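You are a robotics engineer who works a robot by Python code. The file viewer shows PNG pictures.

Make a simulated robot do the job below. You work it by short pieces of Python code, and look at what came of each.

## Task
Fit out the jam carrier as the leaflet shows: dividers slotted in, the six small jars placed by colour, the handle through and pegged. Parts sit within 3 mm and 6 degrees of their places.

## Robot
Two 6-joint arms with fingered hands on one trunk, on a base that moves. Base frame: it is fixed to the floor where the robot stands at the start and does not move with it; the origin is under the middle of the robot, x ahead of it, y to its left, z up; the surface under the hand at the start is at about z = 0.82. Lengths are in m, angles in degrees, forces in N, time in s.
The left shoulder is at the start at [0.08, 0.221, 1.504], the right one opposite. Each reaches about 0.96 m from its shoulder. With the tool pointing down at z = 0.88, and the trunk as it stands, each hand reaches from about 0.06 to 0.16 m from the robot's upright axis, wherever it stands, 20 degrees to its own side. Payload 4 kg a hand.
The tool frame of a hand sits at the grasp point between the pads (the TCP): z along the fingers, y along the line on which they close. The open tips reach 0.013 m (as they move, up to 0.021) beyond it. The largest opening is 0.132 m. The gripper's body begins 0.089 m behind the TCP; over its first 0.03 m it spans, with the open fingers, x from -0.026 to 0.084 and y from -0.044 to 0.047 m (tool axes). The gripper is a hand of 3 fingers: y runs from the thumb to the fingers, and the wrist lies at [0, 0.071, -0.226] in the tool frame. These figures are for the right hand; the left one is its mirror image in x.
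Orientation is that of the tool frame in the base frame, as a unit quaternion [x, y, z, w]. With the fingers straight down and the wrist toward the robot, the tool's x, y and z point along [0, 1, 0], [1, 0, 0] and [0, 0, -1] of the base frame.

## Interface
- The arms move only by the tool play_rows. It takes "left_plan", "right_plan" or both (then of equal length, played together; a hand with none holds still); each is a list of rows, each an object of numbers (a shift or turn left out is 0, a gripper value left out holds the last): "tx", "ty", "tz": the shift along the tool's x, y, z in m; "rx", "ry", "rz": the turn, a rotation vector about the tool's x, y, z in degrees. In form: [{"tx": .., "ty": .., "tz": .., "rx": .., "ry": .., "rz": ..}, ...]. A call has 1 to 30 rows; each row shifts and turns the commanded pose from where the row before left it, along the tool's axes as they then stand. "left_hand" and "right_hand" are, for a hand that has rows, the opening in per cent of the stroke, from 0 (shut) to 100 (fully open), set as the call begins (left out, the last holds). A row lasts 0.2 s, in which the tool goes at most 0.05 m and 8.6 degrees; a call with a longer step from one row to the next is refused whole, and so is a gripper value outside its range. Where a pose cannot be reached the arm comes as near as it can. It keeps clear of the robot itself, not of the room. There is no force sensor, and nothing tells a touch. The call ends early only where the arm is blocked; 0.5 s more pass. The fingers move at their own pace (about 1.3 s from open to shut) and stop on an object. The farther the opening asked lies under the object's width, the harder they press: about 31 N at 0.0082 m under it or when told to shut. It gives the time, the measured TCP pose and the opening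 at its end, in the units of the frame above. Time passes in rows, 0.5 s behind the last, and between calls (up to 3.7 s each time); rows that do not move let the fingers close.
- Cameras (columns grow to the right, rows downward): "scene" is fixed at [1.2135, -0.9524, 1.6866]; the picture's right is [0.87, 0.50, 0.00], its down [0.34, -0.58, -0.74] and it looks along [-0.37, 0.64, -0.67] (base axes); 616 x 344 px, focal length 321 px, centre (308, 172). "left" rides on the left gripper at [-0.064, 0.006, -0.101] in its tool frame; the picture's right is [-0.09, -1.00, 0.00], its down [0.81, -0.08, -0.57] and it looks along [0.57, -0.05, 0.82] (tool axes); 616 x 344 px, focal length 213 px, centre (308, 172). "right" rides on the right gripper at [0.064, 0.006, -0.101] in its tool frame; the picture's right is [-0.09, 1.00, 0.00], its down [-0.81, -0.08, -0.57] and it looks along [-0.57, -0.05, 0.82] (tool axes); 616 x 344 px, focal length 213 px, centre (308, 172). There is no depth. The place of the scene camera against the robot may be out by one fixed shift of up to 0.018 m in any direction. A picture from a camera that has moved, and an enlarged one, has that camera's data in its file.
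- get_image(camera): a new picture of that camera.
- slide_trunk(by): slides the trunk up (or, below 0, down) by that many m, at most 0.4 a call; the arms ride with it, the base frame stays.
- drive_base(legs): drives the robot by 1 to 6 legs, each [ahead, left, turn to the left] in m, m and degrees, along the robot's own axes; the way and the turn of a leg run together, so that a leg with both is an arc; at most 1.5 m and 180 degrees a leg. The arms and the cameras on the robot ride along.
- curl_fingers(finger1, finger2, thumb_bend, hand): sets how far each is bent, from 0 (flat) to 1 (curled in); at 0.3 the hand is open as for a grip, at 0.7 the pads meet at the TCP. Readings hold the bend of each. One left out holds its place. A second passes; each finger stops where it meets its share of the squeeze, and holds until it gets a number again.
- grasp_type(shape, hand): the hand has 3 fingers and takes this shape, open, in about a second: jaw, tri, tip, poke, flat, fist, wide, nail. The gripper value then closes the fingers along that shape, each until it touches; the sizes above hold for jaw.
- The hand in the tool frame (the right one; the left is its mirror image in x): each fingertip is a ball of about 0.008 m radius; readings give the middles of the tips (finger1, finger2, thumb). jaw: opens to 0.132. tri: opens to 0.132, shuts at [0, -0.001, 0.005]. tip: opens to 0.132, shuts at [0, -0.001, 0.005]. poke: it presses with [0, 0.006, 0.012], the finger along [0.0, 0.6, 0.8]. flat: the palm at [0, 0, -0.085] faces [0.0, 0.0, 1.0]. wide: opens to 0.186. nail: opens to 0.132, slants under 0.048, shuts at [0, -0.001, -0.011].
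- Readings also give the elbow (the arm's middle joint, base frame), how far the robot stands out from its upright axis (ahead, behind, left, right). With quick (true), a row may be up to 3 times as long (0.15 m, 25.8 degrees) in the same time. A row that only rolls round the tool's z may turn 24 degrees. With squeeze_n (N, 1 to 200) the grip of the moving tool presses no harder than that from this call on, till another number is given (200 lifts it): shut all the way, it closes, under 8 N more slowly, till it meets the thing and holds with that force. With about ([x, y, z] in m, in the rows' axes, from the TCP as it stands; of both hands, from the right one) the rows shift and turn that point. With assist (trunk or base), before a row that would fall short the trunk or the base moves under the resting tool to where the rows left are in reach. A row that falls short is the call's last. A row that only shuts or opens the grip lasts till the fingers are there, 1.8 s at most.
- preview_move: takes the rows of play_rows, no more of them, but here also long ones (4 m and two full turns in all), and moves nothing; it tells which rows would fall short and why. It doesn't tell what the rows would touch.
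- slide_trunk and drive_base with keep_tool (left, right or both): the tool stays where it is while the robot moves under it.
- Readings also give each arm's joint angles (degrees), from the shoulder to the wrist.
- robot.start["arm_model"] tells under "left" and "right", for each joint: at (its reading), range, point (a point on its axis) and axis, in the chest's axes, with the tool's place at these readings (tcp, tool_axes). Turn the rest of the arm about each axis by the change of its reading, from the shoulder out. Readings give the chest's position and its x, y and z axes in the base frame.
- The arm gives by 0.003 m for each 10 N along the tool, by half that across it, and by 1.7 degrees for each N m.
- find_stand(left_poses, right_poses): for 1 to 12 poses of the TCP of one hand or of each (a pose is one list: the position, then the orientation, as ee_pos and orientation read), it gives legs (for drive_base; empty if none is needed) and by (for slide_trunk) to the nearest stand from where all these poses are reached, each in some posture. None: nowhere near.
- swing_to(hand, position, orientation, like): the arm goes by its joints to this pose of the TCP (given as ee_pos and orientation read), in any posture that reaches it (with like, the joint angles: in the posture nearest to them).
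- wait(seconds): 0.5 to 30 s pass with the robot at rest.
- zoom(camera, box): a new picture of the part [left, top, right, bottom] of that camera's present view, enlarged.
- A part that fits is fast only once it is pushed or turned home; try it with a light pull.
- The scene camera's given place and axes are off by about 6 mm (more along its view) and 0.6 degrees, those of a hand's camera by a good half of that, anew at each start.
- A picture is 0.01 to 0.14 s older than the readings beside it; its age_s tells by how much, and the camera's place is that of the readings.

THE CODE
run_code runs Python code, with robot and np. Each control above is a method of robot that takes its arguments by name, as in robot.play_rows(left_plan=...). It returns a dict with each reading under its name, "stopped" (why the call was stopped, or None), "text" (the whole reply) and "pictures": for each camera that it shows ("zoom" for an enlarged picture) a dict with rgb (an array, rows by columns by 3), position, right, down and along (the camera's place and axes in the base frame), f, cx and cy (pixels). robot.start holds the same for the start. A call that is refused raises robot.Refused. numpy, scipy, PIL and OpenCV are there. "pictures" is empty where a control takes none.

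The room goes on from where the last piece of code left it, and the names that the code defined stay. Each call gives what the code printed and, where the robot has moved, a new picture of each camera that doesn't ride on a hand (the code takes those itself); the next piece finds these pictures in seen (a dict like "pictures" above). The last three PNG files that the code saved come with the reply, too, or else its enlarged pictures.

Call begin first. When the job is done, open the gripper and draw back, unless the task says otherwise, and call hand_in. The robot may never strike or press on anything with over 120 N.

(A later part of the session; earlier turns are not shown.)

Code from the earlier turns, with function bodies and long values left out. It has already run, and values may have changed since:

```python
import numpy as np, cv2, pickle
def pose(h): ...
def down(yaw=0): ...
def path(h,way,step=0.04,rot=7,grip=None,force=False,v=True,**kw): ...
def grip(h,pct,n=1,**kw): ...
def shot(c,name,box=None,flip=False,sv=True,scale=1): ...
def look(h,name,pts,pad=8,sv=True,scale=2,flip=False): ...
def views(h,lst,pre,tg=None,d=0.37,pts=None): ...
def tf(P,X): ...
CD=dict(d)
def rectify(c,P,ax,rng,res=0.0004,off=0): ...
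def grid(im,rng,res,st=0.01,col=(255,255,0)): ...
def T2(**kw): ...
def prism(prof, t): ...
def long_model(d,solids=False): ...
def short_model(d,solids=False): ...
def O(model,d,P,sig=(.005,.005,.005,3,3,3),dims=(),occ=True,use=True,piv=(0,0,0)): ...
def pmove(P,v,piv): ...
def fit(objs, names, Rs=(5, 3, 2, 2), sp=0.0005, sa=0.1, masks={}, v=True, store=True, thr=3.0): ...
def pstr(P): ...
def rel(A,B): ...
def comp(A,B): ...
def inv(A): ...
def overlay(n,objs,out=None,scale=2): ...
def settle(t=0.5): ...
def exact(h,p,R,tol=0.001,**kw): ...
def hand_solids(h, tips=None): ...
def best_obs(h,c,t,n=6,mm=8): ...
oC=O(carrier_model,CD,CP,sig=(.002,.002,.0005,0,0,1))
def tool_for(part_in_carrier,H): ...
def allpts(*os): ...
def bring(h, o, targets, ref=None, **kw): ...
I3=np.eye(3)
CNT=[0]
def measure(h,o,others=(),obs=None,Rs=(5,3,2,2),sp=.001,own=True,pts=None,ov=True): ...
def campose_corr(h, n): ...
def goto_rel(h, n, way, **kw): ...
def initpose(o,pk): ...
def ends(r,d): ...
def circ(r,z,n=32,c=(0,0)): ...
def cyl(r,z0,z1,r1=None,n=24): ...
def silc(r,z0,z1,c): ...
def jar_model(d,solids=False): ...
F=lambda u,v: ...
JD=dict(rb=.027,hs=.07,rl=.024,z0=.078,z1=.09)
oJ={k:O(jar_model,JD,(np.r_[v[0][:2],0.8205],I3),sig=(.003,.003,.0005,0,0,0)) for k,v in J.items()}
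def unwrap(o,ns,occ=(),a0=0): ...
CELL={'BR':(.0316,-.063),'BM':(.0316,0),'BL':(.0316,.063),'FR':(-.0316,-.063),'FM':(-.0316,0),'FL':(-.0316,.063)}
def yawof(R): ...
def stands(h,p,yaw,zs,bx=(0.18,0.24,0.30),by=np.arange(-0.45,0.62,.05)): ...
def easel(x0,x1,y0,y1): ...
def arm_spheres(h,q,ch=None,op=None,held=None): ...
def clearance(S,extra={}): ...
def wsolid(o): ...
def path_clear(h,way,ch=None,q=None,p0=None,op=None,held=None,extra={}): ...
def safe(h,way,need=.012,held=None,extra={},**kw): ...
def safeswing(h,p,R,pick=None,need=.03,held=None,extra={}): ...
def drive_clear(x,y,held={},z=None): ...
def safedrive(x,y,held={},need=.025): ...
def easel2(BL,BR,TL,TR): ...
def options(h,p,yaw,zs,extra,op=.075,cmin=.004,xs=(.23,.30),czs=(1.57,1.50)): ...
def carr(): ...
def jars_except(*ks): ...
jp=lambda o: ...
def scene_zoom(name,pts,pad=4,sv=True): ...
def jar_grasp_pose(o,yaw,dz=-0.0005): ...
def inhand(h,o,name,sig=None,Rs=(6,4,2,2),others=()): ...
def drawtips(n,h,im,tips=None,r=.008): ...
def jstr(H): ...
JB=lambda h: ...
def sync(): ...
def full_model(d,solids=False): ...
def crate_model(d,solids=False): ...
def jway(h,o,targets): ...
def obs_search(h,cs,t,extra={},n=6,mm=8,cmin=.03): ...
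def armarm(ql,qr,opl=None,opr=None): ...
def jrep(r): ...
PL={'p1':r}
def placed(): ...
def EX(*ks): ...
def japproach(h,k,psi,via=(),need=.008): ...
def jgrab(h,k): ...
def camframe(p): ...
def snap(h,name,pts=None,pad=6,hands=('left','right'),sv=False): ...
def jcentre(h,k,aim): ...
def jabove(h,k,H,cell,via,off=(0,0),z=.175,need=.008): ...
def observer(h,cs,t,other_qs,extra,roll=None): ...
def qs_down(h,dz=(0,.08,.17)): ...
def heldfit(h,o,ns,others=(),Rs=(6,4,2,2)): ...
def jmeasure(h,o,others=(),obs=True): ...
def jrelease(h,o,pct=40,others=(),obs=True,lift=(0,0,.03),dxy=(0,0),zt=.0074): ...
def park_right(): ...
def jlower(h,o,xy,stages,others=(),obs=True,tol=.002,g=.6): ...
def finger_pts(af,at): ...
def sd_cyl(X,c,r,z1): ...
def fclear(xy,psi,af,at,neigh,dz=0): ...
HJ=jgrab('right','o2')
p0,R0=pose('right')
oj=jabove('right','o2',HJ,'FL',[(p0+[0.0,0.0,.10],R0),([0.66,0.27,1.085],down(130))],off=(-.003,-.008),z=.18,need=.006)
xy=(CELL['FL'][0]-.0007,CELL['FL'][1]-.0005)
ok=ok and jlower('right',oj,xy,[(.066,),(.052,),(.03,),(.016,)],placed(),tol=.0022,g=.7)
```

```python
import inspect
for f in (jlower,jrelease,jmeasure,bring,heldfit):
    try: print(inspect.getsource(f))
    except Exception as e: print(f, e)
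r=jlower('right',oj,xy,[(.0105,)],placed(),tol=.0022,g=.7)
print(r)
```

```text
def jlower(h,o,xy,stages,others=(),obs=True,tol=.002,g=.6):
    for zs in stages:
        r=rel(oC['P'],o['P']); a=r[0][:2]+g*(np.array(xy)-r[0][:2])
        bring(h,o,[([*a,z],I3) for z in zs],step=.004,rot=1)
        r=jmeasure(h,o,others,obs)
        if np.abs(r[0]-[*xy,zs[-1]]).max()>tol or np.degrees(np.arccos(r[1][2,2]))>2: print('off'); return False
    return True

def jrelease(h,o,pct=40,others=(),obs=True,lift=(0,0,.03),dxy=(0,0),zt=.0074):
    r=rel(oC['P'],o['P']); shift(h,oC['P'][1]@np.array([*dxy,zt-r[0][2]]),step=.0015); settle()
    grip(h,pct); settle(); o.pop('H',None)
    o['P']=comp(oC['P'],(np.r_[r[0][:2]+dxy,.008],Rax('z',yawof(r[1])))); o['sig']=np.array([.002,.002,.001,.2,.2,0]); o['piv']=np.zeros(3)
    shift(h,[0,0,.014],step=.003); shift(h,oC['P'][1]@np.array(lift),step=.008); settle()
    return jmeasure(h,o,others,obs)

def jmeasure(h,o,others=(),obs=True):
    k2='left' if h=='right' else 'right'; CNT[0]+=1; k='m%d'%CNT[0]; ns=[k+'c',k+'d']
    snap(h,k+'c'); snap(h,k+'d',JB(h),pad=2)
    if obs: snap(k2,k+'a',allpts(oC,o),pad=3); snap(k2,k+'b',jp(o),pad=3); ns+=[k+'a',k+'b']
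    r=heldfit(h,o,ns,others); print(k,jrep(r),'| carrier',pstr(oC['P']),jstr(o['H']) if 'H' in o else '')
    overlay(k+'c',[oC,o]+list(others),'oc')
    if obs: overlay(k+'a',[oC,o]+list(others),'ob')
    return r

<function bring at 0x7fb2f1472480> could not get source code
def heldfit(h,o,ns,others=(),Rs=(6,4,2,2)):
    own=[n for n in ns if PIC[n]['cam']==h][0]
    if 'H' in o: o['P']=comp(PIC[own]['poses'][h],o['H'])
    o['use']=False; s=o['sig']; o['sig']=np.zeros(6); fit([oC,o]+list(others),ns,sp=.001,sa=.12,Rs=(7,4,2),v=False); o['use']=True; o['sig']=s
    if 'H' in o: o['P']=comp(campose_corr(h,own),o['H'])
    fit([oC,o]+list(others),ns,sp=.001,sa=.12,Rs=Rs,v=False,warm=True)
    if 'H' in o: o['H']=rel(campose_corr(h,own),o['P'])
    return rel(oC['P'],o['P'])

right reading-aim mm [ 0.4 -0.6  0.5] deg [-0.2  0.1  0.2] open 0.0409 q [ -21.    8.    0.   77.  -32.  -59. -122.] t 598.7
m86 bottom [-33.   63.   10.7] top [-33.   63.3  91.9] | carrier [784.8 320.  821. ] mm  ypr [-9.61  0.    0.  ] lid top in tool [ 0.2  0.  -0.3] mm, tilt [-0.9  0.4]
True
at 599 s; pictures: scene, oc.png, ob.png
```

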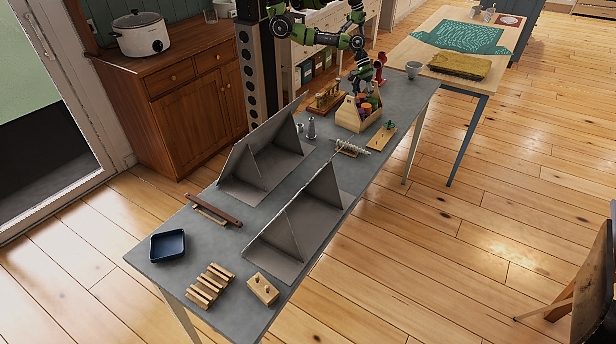

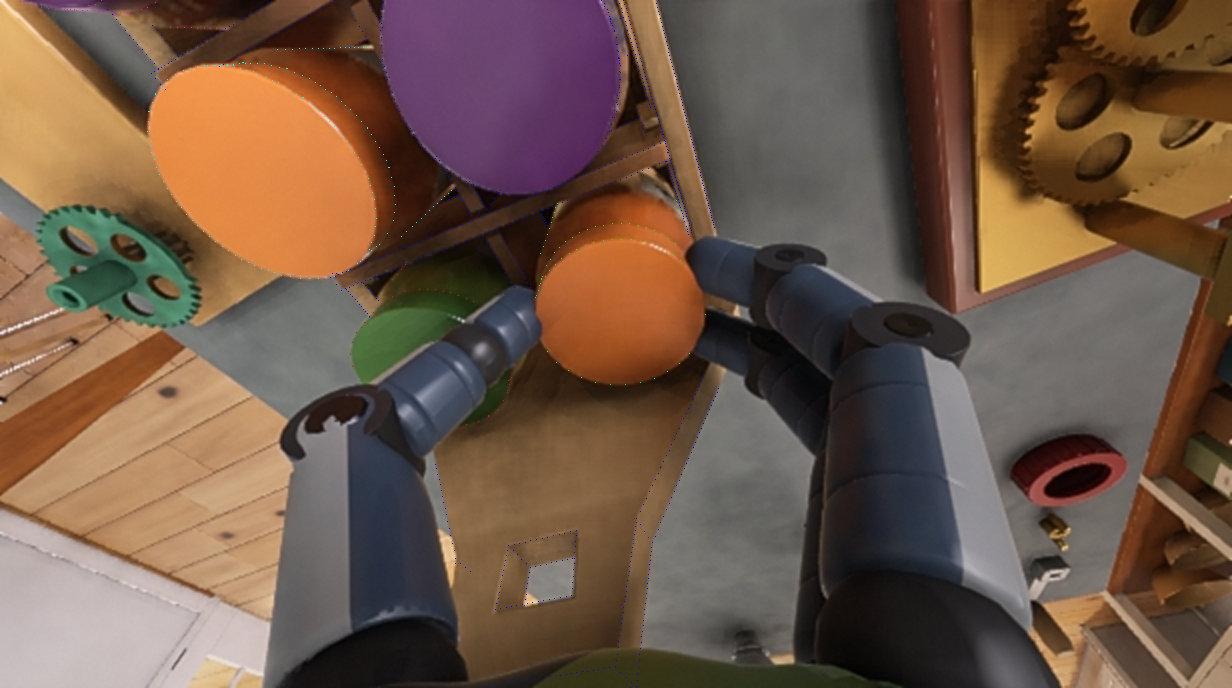

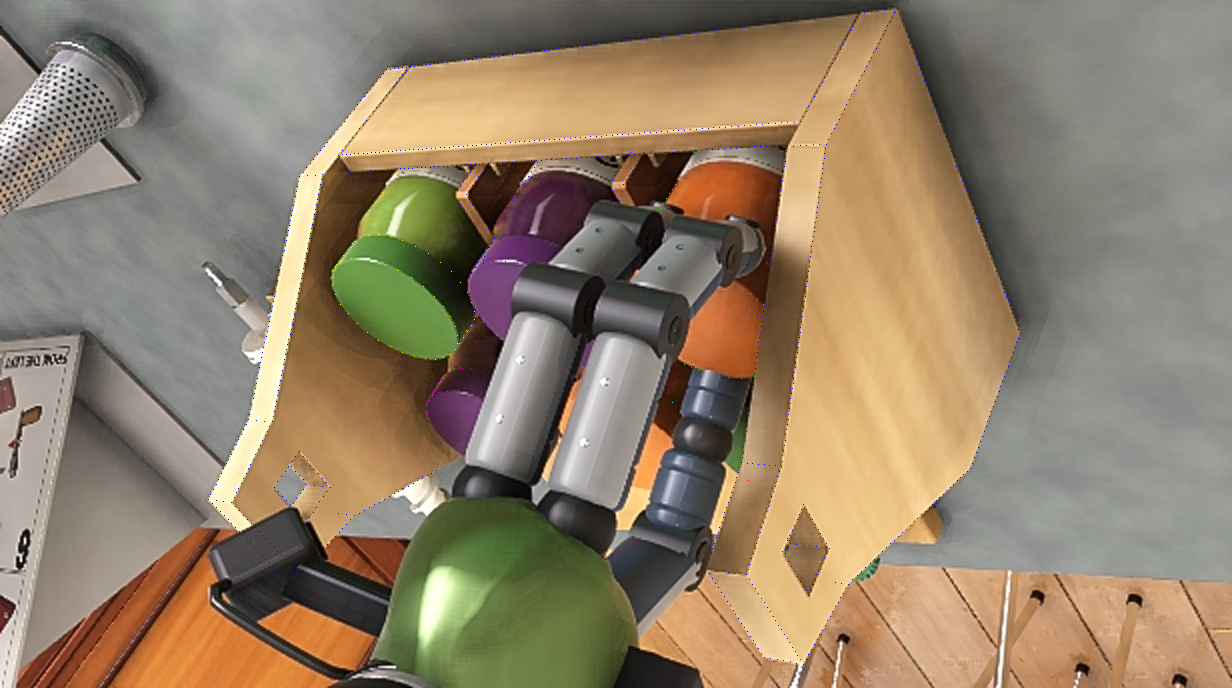

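```python
PL['o2']=jrelease('right',oj,pct=37,others=placed(),lift=(-.002,-.008,.03),zt=.0077,dxy=(.0006,0))
for k in PL:
    PL[k]=rel(oC['P'],oJ[k]['P']); print(k,jrep(PL[k]))
```

```text
right at [0.7621 0.3882 0.912 ] err mm [-2.   1.4  1.2] deg [0. 0. 0.] open 0.0409 q [ -21.    8.    0.   76.  -32.  -59. -122.] t 599.7
right open 0.0474 bend [0.57, 0.57, 0.55] tips [[0.0121, 0.0291, 0.0055], [-0.0117, 0.0297, 0.0053], [-0.0003, -0.0341, 0.0045]] None
right at [0.7638 0.3884 0.9254] err mm [ 1.9  0.5 -0.2] deg [0.  0.2 0. ] open 0.0489 q [ -21.    8.    0.   79.  -32.  -61. -124.] t 603.6
right at [0.7606 0.3798 0.9549] err mm [ 0.1 -1.  -0.5] deg [ 0.1 -0.2 -0.1] open 0.0489 q [ -20.    6.    0.   86.  -30.  -65. -128.] t 604.9
m87 bottom [-32.4  63.2   8.5] top [-32.6  63.6  89.7] | carrier [785.  320.1 820.8] mm  ypr [-9.56  0.    0.  ] 
p1 bottom [ 32.6 -63.2   8.2] top [ 32.5 -63.3  89.4]
o1 bottom [31.9 -0.5  8.5] top [31.9 -0.8 89.7]
g2 bottom [31.6 60.9  8.5] top [31.1 60.8 89.7]
g1 bottom [-33.2 -61.4   8.5] top [-33.3 -61.8  89.7]
p2 bottom [-31.4  -0.    8.6] top [-31.5  -0.4  89.8]
o2 bottom [-32.4  63.2   8.5] top [-32.6  63.6  89.7]
at 605 s; pictures: scene, oc.png, ob.png
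```

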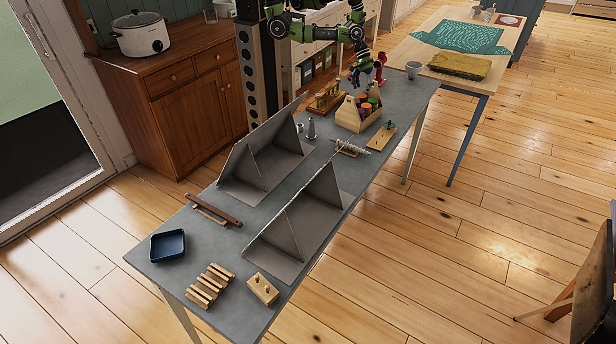

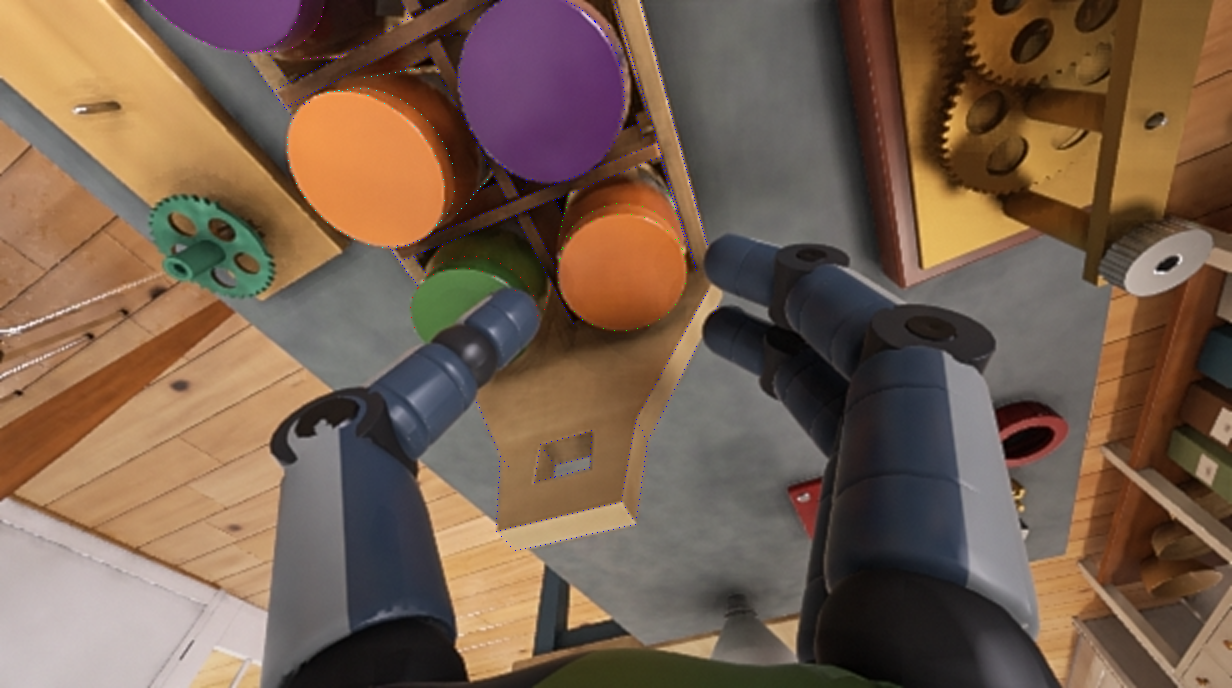

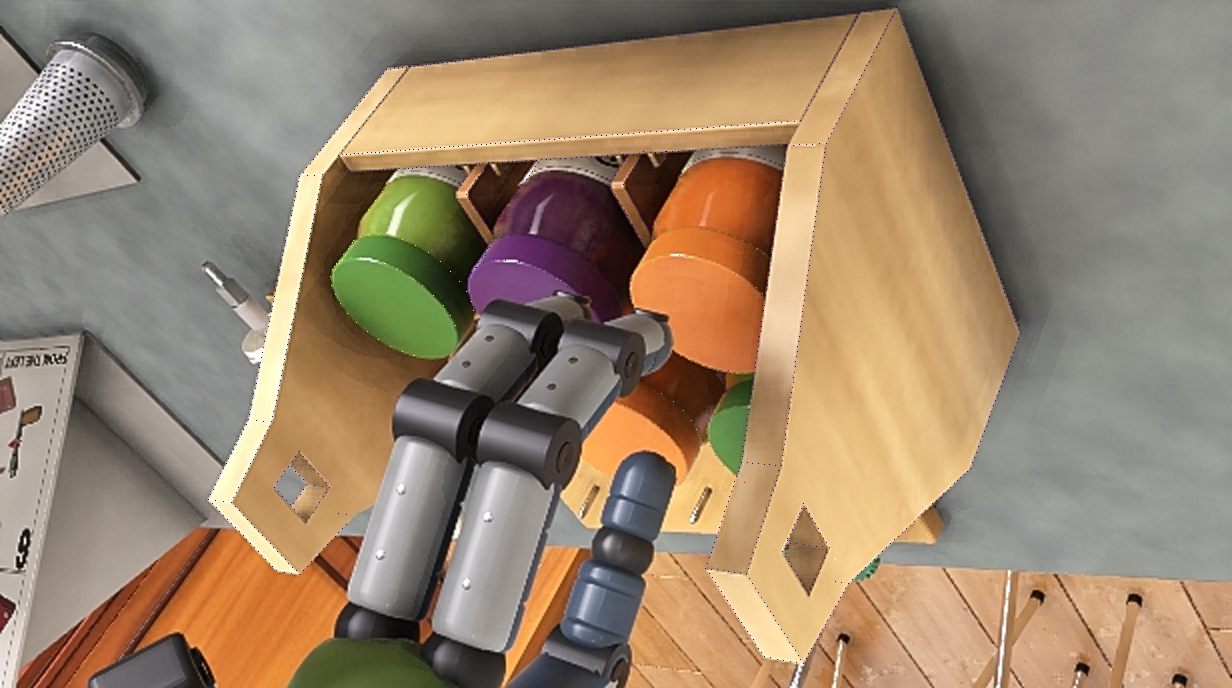

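```python
print(CELL); print(JD); print(CD)
p,R=pose('right')
tgt=tf(oC['P'],np.array([-.034,.045,.21]))
path('right',[(tgt,R)],step=.015); settle()
snap('right','k1r'); snap('left','k1l'); snap('left','k1lz',allpts(oC),pad=3)
import os; print(os.listdir('/workdir'))
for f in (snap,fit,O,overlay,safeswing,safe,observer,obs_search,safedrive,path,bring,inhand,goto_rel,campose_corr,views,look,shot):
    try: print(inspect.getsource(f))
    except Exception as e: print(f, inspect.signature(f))
```

```text
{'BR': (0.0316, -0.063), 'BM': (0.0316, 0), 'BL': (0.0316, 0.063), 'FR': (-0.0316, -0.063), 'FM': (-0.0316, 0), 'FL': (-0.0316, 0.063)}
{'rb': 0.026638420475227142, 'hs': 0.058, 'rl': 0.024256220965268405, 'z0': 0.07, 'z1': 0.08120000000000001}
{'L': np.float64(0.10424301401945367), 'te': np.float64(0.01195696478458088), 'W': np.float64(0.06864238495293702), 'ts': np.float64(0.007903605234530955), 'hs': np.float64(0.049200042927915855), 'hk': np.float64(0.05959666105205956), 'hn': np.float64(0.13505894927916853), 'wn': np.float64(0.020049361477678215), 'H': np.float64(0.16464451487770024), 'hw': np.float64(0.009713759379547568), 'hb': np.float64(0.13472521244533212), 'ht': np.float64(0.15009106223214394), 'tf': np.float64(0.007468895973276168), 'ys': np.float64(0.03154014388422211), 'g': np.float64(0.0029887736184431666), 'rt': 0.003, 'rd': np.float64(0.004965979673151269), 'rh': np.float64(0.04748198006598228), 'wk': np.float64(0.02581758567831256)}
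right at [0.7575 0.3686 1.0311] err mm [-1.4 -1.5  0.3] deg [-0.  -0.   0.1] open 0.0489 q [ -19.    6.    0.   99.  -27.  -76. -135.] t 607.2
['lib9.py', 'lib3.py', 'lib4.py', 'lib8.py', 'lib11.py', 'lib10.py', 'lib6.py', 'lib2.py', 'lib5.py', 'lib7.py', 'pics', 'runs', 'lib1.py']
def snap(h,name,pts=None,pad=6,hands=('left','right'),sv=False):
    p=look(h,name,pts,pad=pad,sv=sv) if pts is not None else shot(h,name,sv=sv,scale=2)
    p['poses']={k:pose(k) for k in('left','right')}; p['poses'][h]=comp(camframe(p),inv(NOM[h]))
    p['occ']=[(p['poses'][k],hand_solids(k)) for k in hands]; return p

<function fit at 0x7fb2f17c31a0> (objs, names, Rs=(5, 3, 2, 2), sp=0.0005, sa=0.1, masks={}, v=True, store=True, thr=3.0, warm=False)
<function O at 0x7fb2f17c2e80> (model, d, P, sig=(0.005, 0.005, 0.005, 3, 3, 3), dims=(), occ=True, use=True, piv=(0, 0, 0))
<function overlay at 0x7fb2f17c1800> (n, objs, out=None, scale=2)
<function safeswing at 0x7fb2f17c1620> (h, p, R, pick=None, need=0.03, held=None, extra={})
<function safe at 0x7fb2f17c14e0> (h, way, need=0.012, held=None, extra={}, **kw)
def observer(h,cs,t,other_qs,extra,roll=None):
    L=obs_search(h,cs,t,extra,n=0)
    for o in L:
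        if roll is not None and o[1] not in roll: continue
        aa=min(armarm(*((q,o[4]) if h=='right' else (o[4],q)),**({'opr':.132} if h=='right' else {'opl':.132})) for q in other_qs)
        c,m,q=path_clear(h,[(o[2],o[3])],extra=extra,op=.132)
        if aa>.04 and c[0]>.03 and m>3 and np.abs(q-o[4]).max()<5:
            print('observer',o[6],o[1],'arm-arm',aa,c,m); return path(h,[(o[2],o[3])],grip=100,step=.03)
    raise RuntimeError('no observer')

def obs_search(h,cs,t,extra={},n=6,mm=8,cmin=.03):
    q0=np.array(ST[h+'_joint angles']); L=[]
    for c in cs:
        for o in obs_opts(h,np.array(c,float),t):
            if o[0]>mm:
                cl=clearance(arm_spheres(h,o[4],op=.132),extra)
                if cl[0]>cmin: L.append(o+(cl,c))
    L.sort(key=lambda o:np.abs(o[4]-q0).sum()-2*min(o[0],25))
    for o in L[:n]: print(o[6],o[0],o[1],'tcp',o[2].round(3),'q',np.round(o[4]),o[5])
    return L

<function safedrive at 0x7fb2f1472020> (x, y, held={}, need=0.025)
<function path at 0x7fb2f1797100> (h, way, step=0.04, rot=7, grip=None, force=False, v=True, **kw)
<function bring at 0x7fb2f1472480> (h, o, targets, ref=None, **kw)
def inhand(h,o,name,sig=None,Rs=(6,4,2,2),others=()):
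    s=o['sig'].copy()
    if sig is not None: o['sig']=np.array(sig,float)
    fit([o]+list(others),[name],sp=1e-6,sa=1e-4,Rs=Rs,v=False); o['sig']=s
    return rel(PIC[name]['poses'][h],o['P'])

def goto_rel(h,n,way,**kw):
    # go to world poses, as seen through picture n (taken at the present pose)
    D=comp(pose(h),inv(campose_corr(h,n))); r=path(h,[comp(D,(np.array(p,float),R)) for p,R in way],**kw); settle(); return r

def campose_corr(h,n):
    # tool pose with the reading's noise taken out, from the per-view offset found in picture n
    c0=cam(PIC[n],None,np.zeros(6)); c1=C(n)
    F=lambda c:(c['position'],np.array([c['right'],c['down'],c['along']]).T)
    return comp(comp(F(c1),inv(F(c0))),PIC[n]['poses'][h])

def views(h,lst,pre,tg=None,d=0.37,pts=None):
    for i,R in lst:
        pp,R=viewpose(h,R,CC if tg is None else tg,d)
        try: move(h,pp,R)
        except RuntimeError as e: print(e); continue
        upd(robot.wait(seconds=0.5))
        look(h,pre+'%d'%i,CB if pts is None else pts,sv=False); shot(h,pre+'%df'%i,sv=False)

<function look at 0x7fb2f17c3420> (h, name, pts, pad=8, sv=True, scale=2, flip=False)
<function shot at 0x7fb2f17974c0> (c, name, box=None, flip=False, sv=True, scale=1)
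at 608 s; pictures: scene, 869_zoom.png
```

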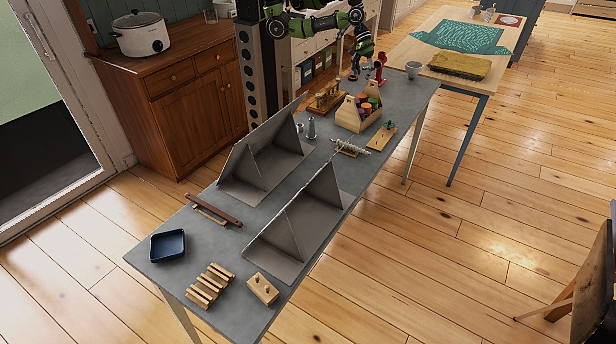

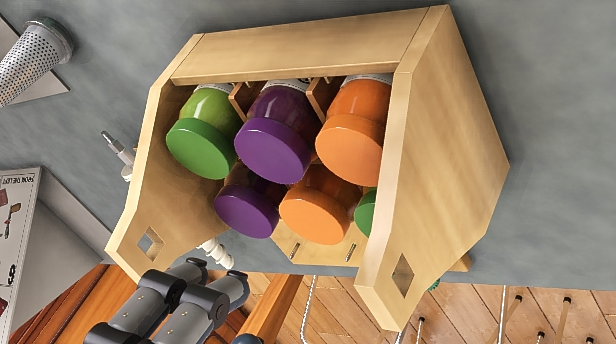

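```python
import subprocess
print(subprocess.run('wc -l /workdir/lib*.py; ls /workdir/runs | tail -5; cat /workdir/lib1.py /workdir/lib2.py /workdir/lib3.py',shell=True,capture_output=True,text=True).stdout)
```

```text
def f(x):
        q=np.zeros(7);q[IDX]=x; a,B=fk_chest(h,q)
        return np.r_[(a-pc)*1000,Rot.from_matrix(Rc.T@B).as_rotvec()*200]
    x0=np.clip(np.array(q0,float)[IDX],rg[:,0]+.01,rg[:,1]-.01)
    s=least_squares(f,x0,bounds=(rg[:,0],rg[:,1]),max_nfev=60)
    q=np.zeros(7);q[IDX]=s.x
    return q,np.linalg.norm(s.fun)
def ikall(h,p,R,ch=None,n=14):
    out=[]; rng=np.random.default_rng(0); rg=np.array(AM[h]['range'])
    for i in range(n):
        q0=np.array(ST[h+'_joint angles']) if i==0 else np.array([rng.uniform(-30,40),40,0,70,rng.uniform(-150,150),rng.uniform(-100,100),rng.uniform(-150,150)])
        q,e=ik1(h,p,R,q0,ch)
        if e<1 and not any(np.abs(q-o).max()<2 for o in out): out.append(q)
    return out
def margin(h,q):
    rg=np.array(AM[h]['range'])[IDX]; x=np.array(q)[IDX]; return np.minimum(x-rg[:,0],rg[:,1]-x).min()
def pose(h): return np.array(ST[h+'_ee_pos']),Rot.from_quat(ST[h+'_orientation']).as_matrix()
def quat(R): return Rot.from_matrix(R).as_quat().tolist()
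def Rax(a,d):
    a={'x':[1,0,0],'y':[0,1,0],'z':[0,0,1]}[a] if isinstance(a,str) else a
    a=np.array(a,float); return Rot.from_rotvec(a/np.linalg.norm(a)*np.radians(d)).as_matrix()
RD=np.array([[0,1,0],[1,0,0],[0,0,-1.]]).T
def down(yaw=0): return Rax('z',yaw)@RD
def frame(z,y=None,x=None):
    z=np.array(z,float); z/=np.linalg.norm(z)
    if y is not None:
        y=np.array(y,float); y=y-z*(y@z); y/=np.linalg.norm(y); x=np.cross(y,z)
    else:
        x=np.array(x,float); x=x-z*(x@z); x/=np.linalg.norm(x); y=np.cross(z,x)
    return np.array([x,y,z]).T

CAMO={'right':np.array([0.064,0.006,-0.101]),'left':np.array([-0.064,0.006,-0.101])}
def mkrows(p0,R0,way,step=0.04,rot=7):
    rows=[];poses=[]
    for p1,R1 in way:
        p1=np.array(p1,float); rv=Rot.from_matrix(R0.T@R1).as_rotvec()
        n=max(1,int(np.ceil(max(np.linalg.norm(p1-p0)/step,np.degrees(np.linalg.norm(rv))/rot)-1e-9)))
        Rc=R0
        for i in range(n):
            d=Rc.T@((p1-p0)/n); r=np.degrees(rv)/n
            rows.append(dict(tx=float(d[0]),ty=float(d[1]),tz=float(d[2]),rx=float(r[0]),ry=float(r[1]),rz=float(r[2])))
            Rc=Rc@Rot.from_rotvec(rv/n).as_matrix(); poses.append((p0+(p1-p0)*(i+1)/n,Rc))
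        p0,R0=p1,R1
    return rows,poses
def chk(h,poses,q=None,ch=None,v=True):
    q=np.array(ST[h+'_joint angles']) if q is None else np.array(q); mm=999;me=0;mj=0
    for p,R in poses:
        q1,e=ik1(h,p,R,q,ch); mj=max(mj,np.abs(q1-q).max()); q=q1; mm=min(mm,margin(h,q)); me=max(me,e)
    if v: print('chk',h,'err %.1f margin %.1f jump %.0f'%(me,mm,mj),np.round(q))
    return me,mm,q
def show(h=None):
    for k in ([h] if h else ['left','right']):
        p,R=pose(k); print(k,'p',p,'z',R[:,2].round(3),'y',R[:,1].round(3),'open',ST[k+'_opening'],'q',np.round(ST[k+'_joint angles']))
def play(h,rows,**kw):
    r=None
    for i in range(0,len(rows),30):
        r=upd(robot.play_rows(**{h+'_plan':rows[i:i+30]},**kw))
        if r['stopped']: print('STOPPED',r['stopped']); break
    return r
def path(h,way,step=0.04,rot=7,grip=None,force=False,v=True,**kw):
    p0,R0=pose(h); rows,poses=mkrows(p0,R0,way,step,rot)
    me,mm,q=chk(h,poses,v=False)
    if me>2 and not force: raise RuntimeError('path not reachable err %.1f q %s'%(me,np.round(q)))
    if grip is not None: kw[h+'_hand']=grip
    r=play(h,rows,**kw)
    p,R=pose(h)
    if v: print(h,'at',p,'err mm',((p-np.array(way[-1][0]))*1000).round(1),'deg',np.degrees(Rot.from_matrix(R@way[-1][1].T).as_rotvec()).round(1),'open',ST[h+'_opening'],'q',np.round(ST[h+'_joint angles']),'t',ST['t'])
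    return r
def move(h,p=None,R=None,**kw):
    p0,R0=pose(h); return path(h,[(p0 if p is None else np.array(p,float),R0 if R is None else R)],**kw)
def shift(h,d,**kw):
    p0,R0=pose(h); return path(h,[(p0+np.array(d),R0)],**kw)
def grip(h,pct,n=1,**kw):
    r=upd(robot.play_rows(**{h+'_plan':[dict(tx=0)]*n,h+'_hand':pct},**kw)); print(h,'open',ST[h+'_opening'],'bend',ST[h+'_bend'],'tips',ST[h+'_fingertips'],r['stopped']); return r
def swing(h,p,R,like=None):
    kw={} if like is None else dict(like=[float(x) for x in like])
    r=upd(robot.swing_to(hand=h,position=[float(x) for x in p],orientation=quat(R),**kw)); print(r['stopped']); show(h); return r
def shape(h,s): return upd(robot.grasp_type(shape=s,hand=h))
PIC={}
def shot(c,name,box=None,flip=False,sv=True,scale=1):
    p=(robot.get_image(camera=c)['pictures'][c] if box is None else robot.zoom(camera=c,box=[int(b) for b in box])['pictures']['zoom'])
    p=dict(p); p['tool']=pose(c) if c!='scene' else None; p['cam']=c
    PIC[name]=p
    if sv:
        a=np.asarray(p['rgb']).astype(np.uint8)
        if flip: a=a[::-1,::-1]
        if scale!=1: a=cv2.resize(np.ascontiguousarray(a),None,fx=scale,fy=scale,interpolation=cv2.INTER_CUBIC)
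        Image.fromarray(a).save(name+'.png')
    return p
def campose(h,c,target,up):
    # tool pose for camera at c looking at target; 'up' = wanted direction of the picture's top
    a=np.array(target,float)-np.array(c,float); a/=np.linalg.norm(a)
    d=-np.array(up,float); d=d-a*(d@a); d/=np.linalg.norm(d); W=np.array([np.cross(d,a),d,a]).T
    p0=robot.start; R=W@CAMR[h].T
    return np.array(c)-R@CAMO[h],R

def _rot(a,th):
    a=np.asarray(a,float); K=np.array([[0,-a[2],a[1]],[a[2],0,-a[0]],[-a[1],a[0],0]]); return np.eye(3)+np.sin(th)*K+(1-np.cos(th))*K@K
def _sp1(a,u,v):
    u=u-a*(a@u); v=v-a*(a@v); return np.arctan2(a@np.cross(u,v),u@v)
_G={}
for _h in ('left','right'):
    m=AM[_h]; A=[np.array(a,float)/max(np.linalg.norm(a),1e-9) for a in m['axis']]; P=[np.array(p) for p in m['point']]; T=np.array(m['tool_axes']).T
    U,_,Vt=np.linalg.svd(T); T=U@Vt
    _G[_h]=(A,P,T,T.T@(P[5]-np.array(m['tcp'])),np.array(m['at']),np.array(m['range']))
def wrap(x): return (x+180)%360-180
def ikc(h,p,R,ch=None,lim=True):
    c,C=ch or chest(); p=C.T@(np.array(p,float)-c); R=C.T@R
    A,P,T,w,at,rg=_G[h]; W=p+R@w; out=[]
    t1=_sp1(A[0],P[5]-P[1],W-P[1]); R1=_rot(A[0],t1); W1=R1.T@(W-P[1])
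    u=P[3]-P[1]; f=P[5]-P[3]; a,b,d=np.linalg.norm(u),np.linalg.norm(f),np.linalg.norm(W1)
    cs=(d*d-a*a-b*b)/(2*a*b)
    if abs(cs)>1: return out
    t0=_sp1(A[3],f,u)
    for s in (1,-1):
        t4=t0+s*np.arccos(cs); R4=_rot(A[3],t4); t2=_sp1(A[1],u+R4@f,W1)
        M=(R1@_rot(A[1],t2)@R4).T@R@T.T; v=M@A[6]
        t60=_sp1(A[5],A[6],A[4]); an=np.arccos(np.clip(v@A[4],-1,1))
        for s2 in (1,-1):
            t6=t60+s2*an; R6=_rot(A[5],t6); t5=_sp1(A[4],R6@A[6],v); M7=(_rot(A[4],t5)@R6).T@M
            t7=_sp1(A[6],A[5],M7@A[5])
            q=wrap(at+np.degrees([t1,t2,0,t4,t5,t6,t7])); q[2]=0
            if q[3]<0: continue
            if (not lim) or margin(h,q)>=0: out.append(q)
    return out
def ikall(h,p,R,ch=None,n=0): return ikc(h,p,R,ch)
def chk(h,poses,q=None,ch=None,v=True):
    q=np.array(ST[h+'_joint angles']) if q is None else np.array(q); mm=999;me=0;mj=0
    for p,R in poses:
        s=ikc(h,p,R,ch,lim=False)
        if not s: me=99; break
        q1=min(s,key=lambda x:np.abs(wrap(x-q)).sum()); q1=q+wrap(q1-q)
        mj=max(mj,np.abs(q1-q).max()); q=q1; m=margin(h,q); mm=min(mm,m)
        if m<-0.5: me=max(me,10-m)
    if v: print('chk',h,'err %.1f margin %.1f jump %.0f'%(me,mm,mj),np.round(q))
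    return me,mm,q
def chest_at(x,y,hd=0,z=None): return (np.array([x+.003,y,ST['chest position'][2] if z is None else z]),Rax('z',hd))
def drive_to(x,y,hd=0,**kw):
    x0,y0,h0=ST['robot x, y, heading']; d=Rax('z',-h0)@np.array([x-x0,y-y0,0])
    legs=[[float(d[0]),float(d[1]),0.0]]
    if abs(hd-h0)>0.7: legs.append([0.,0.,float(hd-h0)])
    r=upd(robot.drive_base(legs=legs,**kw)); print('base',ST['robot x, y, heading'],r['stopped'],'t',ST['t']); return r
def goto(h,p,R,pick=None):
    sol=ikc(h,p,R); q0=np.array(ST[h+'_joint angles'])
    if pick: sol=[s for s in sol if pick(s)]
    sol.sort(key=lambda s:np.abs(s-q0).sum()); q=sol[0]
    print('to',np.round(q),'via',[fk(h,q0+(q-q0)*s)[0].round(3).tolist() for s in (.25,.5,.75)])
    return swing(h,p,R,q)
at 608 s; pictures: none, as the robot has not moved
```

```python
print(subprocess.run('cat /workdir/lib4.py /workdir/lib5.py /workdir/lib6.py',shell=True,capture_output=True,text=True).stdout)
```

```text
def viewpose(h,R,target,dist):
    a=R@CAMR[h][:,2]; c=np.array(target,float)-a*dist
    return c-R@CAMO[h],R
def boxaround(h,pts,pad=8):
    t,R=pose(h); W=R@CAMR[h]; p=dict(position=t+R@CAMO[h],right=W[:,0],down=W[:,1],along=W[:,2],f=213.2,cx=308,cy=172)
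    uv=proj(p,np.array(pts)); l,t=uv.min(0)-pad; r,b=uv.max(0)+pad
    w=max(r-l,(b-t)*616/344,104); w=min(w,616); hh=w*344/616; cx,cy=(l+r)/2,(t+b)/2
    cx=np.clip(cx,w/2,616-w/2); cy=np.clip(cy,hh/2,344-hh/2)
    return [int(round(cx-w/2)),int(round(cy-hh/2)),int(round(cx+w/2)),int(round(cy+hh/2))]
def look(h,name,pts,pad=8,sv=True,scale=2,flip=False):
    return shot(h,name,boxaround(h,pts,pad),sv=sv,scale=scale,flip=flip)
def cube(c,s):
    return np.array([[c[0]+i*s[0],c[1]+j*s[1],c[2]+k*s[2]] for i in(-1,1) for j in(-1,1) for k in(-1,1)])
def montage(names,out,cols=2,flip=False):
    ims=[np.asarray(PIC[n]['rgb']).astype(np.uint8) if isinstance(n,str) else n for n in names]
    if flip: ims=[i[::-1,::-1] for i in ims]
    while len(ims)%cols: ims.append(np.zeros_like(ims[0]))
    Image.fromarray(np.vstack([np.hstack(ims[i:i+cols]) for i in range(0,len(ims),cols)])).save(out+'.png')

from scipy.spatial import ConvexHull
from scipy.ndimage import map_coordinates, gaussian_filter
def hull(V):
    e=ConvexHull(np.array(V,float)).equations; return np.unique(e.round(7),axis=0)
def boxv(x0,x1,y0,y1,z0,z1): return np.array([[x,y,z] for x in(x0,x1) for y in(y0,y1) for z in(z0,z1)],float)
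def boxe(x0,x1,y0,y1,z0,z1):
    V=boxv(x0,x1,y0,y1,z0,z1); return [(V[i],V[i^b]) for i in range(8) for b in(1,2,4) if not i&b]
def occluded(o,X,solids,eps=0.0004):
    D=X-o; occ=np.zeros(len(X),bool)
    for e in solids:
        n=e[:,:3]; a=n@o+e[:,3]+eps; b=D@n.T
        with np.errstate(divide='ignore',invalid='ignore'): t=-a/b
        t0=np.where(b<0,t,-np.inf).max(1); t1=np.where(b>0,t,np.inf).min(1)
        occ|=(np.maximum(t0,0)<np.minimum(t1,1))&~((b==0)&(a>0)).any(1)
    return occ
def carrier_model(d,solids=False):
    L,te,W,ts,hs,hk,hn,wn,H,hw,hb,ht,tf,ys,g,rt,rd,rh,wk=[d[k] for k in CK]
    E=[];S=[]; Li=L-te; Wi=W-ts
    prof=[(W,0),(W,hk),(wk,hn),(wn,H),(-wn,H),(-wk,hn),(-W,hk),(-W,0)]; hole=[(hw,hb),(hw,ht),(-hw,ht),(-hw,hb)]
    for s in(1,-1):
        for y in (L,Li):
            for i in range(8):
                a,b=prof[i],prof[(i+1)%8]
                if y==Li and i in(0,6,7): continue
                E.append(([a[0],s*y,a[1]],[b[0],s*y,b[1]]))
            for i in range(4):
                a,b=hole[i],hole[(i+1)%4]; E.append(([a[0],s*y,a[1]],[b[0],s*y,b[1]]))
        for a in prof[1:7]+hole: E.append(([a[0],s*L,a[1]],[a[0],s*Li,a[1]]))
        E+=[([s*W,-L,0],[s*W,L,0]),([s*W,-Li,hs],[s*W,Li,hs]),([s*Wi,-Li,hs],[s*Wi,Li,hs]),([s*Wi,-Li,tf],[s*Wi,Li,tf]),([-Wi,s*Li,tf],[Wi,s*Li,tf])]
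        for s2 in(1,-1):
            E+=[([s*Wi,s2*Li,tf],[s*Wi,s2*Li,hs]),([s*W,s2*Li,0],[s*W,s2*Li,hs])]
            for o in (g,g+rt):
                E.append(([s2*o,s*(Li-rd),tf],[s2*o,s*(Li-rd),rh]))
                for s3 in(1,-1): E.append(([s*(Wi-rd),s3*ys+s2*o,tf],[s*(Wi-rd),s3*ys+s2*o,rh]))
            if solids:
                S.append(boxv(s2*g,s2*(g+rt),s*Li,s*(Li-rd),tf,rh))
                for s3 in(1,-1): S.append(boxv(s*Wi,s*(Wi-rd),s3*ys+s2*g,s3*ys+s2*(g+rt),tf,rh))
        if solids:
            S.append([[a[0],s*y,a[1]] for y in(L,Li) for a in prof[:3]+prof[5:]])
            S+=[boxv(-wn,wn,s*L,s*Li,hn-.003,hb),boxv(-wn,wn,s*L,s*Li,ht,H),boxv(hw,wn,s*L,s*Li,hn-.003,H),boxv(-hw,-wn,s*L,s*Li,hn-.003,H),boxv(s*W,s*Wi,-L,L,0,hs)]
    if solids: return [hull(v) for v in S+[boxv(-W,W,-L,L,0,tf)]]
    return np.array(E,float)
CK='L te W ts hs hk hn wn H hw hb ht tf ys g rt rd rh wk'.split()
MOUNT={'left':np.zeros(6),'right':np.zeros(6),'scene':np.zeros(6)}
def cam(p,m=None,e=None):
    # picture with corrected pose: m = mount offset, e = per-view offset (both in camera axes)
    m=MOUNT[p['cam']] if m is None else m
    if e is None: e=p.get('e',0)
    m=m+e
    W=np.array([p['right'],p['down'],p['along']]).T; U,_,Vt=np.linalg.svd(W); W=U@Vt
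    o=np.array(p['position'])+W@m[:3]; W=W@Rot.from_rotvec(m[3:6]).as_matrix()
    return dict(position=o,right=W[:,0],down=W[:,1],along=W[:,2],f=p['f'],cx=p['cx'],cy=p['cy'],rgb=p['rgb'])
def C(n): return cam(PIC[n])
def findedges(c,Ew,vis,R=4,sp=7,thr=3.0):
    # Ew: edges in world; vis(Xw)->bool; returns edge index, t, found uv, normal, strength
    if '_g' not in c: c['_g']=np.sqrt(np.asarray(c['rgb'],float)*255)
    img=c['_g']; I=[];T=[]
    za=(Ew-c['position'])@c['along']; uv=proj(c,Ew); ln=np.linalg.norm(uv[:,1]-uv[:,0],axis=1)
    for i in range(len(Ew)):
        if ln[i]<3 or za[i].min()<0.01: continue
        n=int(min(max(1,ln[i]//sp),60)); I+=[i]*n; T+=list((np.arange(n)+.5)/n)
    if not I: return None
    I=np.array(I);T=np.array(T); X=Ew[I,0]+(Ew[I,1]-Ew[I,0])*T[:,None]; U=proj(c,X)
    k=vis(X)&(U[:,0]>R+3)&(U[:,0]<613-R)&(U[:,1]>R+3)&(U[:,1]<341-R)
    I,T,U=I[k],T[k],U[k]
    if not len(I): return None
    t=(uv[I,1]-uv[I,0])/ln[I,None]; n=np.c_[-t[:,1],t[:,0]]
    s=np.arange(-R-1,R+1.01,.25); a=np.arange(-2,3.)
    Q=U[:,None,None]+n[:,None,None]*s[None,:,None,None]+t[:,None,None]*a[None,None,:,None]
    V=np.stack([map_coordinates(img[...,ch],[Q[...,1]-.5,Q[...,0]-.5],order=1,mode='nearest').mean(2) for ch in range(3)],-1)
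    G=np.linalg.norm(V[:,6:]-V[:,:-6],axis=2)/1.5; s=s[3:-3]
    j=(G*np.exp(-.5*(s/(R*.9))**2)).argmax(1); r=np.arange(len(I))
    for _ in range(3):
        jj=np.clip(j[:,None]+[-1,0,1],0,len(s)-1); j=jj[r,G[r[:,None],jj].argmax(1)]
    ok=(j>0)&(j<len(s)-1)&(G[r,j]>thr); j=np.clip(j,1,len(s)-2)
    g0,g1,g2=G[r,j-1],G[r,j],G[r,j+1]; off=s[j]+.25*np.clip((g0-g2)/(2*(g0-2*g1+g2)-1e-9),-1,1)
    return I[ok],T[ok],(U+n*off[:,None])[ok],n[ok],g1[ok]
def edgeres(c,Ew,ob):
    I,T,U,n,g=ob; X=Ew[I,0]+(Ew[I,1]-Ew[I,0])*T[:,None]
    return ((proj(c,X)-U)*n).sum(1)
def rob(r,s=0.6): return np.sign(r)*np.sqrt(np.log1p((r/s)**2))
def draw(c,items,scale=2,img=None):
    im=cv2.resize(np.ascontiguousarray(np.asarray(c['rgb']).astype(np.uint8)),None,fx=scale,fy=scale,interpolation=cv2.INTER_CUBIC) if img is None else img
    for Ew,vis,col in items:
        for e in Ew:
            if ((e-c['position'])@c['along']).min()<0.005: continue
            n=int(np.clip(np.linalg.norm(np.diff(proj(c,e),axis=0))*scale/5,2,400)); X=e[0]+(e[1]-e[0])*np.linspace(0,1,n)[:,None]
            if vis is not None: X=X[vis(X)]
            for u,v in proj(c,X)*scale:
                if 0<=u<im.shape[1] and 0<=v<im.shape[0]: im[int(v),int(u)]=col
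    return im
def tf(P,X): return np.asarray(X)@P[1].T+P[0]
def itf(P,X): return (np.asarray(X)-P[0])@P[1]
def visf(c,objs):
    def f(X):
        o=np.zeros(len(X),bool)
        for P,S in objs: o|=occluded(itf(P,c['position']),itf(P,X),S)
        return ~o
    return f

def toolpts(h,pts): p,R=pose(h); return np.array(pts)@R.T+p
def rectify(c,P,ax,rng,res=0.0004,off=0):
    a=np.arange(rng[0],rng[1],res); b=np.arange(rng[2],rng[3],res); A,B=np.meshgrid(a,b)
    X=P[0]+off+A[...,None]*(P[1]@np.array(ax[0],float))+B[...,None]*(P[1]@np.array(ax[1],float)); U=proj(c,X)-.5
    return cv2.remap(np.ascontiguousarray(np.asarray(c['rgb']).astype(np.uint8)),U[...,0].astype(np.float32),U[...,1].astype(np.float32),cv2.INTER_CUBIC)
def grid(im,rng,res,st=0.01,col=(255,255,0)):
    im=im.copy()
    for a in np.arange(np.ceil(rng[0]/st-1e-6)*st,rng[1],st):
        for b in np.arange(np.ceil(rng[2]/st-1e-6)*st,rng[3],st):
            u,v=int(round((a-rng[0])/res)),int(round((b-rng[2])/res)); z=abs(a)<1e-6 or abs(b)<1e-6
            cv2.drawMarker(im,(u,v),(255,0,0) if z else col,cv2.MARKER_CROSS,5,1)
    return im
at 608 s; pictures: none, as the robot has not moved
```

```python
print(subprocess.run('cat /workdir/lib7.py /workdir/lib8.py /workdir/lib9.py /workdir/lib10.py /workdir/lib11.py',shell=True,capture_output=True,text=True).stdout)
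```

```text
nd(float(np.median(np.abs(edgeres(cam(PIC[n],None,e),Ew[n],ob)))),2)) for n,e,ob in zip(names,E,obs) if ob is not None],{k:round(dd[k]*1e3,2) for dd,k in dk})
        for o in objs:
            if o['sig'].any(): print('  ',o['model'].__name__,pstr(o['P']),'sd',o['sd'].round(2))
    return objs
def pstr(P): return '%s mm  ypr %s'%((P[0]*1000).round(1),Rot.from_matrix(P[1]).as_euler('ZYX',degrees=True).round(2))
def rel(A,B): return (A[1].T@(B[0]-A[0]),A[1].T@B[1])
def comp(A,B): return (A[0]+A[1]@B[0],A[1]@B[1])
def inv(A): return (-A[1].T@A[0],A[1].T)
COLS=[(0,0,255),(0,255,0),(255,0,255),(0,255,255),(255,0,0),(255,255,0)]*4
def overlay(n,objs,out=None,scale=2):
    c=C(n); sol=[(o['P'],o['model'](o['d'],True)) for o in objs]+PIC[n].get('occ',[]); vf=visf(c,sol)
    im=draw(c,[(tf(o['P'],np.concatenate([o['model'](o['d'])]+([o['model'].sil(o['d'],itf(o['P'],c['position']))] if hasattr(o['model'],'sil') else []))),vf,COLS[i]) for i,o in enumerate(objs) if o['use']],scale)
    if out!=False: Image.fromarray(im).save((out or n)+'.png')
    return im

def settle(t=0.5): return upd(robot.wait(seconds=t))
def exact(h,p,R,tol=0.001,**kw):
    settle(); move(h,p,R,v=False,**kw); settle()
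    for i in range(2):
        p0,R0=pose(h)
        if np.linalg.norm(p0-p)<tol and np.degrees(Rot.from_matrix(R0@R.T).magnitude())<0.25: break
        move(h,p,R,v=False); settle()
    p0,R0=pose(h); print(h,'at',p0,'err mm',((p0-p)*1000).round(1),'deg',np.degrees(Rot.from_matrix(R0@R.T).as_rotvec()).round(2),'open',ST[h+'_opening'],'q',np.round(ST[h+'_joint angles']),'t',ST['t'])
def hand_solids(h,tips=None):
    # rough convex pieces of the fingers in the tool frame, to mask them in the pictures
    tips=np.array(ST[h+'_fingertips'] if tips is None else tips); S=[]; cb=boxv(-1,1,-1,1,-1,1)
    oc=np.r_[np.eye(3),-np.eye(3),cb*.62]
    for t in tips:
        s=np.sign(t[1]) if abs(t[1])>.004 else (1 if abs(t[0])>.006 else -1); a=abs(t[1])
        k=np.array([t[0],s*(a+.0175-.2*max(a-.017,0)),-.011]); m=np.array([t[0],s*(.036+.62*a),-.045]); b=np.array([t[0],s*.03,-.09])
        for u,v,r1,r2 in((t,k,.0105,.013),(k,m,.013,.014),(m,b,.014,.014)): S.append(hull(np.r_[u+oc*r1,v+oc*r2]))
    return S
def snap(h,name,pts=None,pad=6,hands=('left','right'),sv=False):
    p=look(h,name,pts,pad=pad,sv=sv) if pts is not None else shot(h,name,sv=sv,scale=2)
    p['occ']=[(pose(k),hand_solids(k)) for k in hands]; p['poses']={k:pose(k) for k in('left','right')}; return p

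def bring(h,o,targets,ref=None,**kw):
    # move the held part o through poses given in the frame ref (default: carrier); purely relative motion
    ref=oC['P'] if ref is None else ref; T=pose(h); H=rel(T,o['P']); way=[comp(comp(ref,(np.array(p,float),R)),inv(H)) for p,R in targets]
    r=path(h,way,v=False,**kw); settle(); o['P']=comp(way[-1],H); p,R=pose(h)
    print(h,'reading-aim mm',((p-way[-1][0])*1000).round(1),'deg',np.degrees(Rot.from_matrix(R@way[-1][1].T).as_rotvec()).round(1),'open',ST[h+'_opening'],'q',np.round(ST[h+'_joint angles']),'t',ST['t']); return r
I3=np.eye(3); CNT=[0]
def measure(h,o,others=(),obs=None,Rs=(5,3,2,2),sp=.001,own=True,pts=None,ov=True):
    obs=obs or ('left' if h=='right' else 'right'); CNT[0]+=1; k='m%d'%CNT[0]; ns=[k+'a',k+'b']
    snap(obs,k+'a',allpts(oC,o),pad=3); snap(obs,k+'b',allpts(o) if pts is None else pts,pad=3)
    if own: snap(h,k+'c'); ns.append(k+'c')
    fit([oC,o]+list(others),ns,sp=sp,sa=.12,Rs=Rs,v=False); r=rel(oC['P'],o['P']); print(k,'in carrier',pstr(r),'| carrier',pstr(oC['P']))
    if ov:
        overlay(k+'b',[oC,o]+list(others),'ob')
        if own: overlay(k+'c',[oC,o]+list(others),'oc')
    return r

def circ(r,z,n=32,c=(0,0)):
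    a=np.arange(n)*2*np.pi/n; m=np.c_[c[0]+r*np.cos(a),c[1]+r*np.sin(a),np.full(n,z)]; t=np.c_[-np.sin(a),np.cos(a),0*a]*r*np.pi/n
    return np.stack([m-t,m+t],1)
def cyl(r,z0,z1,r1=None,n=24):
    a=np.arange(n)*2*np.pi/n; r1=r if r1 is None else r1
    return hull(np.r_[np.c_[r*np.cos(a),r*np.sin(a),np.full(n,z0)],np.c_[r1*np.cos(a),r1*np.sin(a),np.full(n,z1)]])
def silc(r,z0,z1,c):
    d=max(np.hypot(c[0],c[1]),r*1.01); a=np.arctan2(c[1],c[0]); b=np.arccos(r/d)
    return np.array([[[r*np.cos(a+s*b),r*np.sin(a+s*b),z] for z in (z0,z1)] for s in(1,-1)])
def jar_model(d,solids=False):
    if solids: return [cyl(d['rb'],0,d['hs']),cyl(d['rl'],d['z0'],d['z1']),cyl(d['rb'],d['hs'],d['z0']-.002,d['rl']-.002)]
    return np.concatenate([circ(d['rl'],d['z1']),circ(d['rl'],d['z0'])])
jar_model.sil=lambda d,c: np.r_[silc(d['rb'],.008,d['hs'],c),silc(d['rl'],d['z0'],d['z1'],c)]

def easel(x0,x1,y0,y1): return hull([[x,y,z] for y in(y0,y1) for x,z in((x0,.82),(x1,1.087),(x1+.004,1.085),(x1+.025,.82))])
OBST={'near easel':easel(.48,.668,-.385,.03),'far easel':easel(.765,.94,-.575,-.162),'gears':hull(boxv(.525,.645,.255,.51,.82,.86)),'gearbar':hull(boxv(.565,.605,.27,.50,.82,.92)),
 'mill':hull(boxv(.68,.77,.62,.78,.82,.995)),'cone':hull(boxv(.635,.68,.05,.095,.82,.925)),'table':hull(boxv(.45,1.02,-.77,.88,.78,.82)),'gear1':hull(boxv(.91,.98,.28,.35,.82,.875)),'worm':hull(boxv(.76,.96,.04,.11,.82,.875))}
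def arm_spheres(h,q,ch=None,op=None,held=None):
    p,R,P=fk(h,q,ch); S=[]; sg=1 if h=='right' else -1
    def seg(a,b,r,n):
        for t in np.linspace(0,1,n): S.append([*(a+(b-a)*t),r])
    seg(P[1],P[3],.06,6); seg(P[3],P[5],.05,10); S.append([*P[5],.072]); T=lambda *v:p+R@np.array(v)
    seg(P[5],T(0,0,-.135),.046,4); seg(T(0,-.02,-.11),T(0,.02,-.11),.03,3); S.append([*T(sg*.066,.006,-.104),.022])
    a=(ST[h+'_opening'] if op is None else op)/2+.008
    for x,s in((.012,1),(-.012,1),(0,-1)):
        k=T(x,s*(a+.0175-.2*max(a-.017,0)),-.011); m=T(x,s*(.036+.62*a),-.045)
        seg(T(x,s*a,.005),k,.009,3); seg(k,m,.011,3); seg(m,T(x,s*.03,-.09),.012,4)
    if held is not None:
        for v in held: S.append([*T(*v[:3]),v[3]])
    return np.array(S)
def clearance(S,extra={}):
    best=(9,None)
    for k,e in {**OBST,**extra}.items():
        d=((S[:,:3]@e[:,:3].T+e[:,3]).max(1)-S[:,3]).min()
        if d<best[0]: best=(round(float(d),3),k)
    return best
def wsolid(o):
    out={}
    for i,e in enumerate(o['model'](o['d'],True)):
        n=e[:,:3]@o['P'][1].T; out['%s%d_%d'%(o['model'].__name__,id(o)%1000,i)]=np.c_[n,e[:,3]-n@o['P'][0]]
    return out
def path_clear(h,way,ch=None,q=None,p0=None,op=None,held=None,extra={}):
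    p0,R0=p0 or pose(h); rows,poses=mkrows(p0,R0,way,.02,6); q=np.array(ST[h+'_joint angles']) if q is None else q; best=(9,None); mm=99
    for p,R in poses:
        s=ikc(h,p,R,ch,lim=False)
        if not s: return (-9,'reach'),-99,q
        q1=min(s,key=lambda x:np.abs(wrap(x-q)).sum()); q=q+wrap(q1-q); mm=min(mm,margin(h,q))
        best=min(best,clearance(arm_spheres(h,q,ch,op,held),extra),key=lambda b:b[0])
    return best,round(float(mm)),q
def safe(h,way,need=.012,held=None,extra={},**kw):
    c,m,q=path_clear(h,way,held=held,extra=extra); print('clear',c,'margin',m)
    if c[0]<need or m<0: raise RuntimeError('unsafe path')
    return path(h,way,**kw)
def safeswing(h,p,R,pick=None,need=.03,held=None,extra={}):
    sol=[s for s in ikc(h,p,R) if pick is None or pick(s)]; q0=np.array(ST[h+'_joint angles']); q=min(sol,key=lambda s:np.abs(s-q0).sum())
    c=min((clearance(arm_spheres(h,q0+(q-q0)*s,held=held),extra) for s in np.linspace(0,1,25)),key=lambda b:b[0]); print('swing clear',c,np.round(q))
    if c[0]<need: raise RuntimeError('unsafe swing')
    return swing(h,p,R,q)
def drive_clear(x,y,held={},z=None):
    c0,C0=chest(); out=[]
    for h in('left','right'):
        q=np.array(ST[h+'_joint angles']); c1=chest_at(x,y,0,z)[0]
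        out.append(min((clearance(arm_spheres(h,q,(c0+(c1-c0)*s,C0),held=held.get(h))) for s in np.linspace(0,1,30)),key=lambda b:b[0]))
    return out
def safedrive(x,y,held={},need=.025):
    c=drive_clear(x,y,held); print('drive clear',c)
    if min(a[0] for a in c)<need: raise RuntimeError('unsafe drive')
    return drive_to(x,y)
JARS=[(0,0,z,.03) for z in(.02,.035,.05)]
at 608 s; pictures: none, as the robot has not moved
```

```python
def EXall(): return EX()
ctr=tf(oC['P'],np.array([0,0,.08]))
L=obs_search('right',[tf(oC['P'],np.array([x,y,z])) for x,y,z in((0,0,.30),(0,-.02,.30),(-.02,0,.30),(0,-.03,.32),(.03,0,.3))],ctr,EX(),n=8)
```

```text
[0.78   0.2905 1.1408] 25 120 tcp [0.78  0.3   1.021] q [ -18.   20.    0.   75.  -42.  -84. -147.] (0.041, 'crate_model40_20')
[0.7816 0.3004 1.1208] 28 120 tcp [0.781 0.306 1.001] q [ -19.   21.    0.   69.  -44.  -82. -144.] (0.043, 'crate_model40_8')
[0.7652 0.3234 1.1208] 23 105 tcp [0.775 0.316 1.002] q [ -24.   14.    0.   76.  -51.  -73. -149.] (0.044, 'crate_model40_8')
[0.7652 0.3234 1.1208] 33 120 tcp [0.773 0.317 1.001] q [ -23.   20.    0.   68.  -52.  -82. -138.] (0.045, 'crate_model40_8')
[0.78   0.2905 1.1408] 13 105 tcp [0.781 0.3   1.021] q [ -19.   14.    0.   83.  -39.  -75. -159.] (0.05, 'crate_model40_20')
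[0.7816 0.3004 1.1208] 17 105 tcp [0.782 0.306 1.001] q [ -20.   15.    0.   78.  -42.  -73. -155.] (0.054, 'crate_model40_10')
[0.785  0.3201 1.1208] 31 120 tcp [0.782 0.315 1.001] q [ -22.   24.    0.   63.  -49.  -83. -141.] (0.038, 'crate_model40_8')
[0.785  0.3201 1.1208] 19 105 tcp [0.784 0.315 1.001] q [ -23.   17.    0.   72.  -47.  -75. -153.] (0.049, 'crate_model40_10')
at 608 s; pictures: none, as the robot has not moved
```

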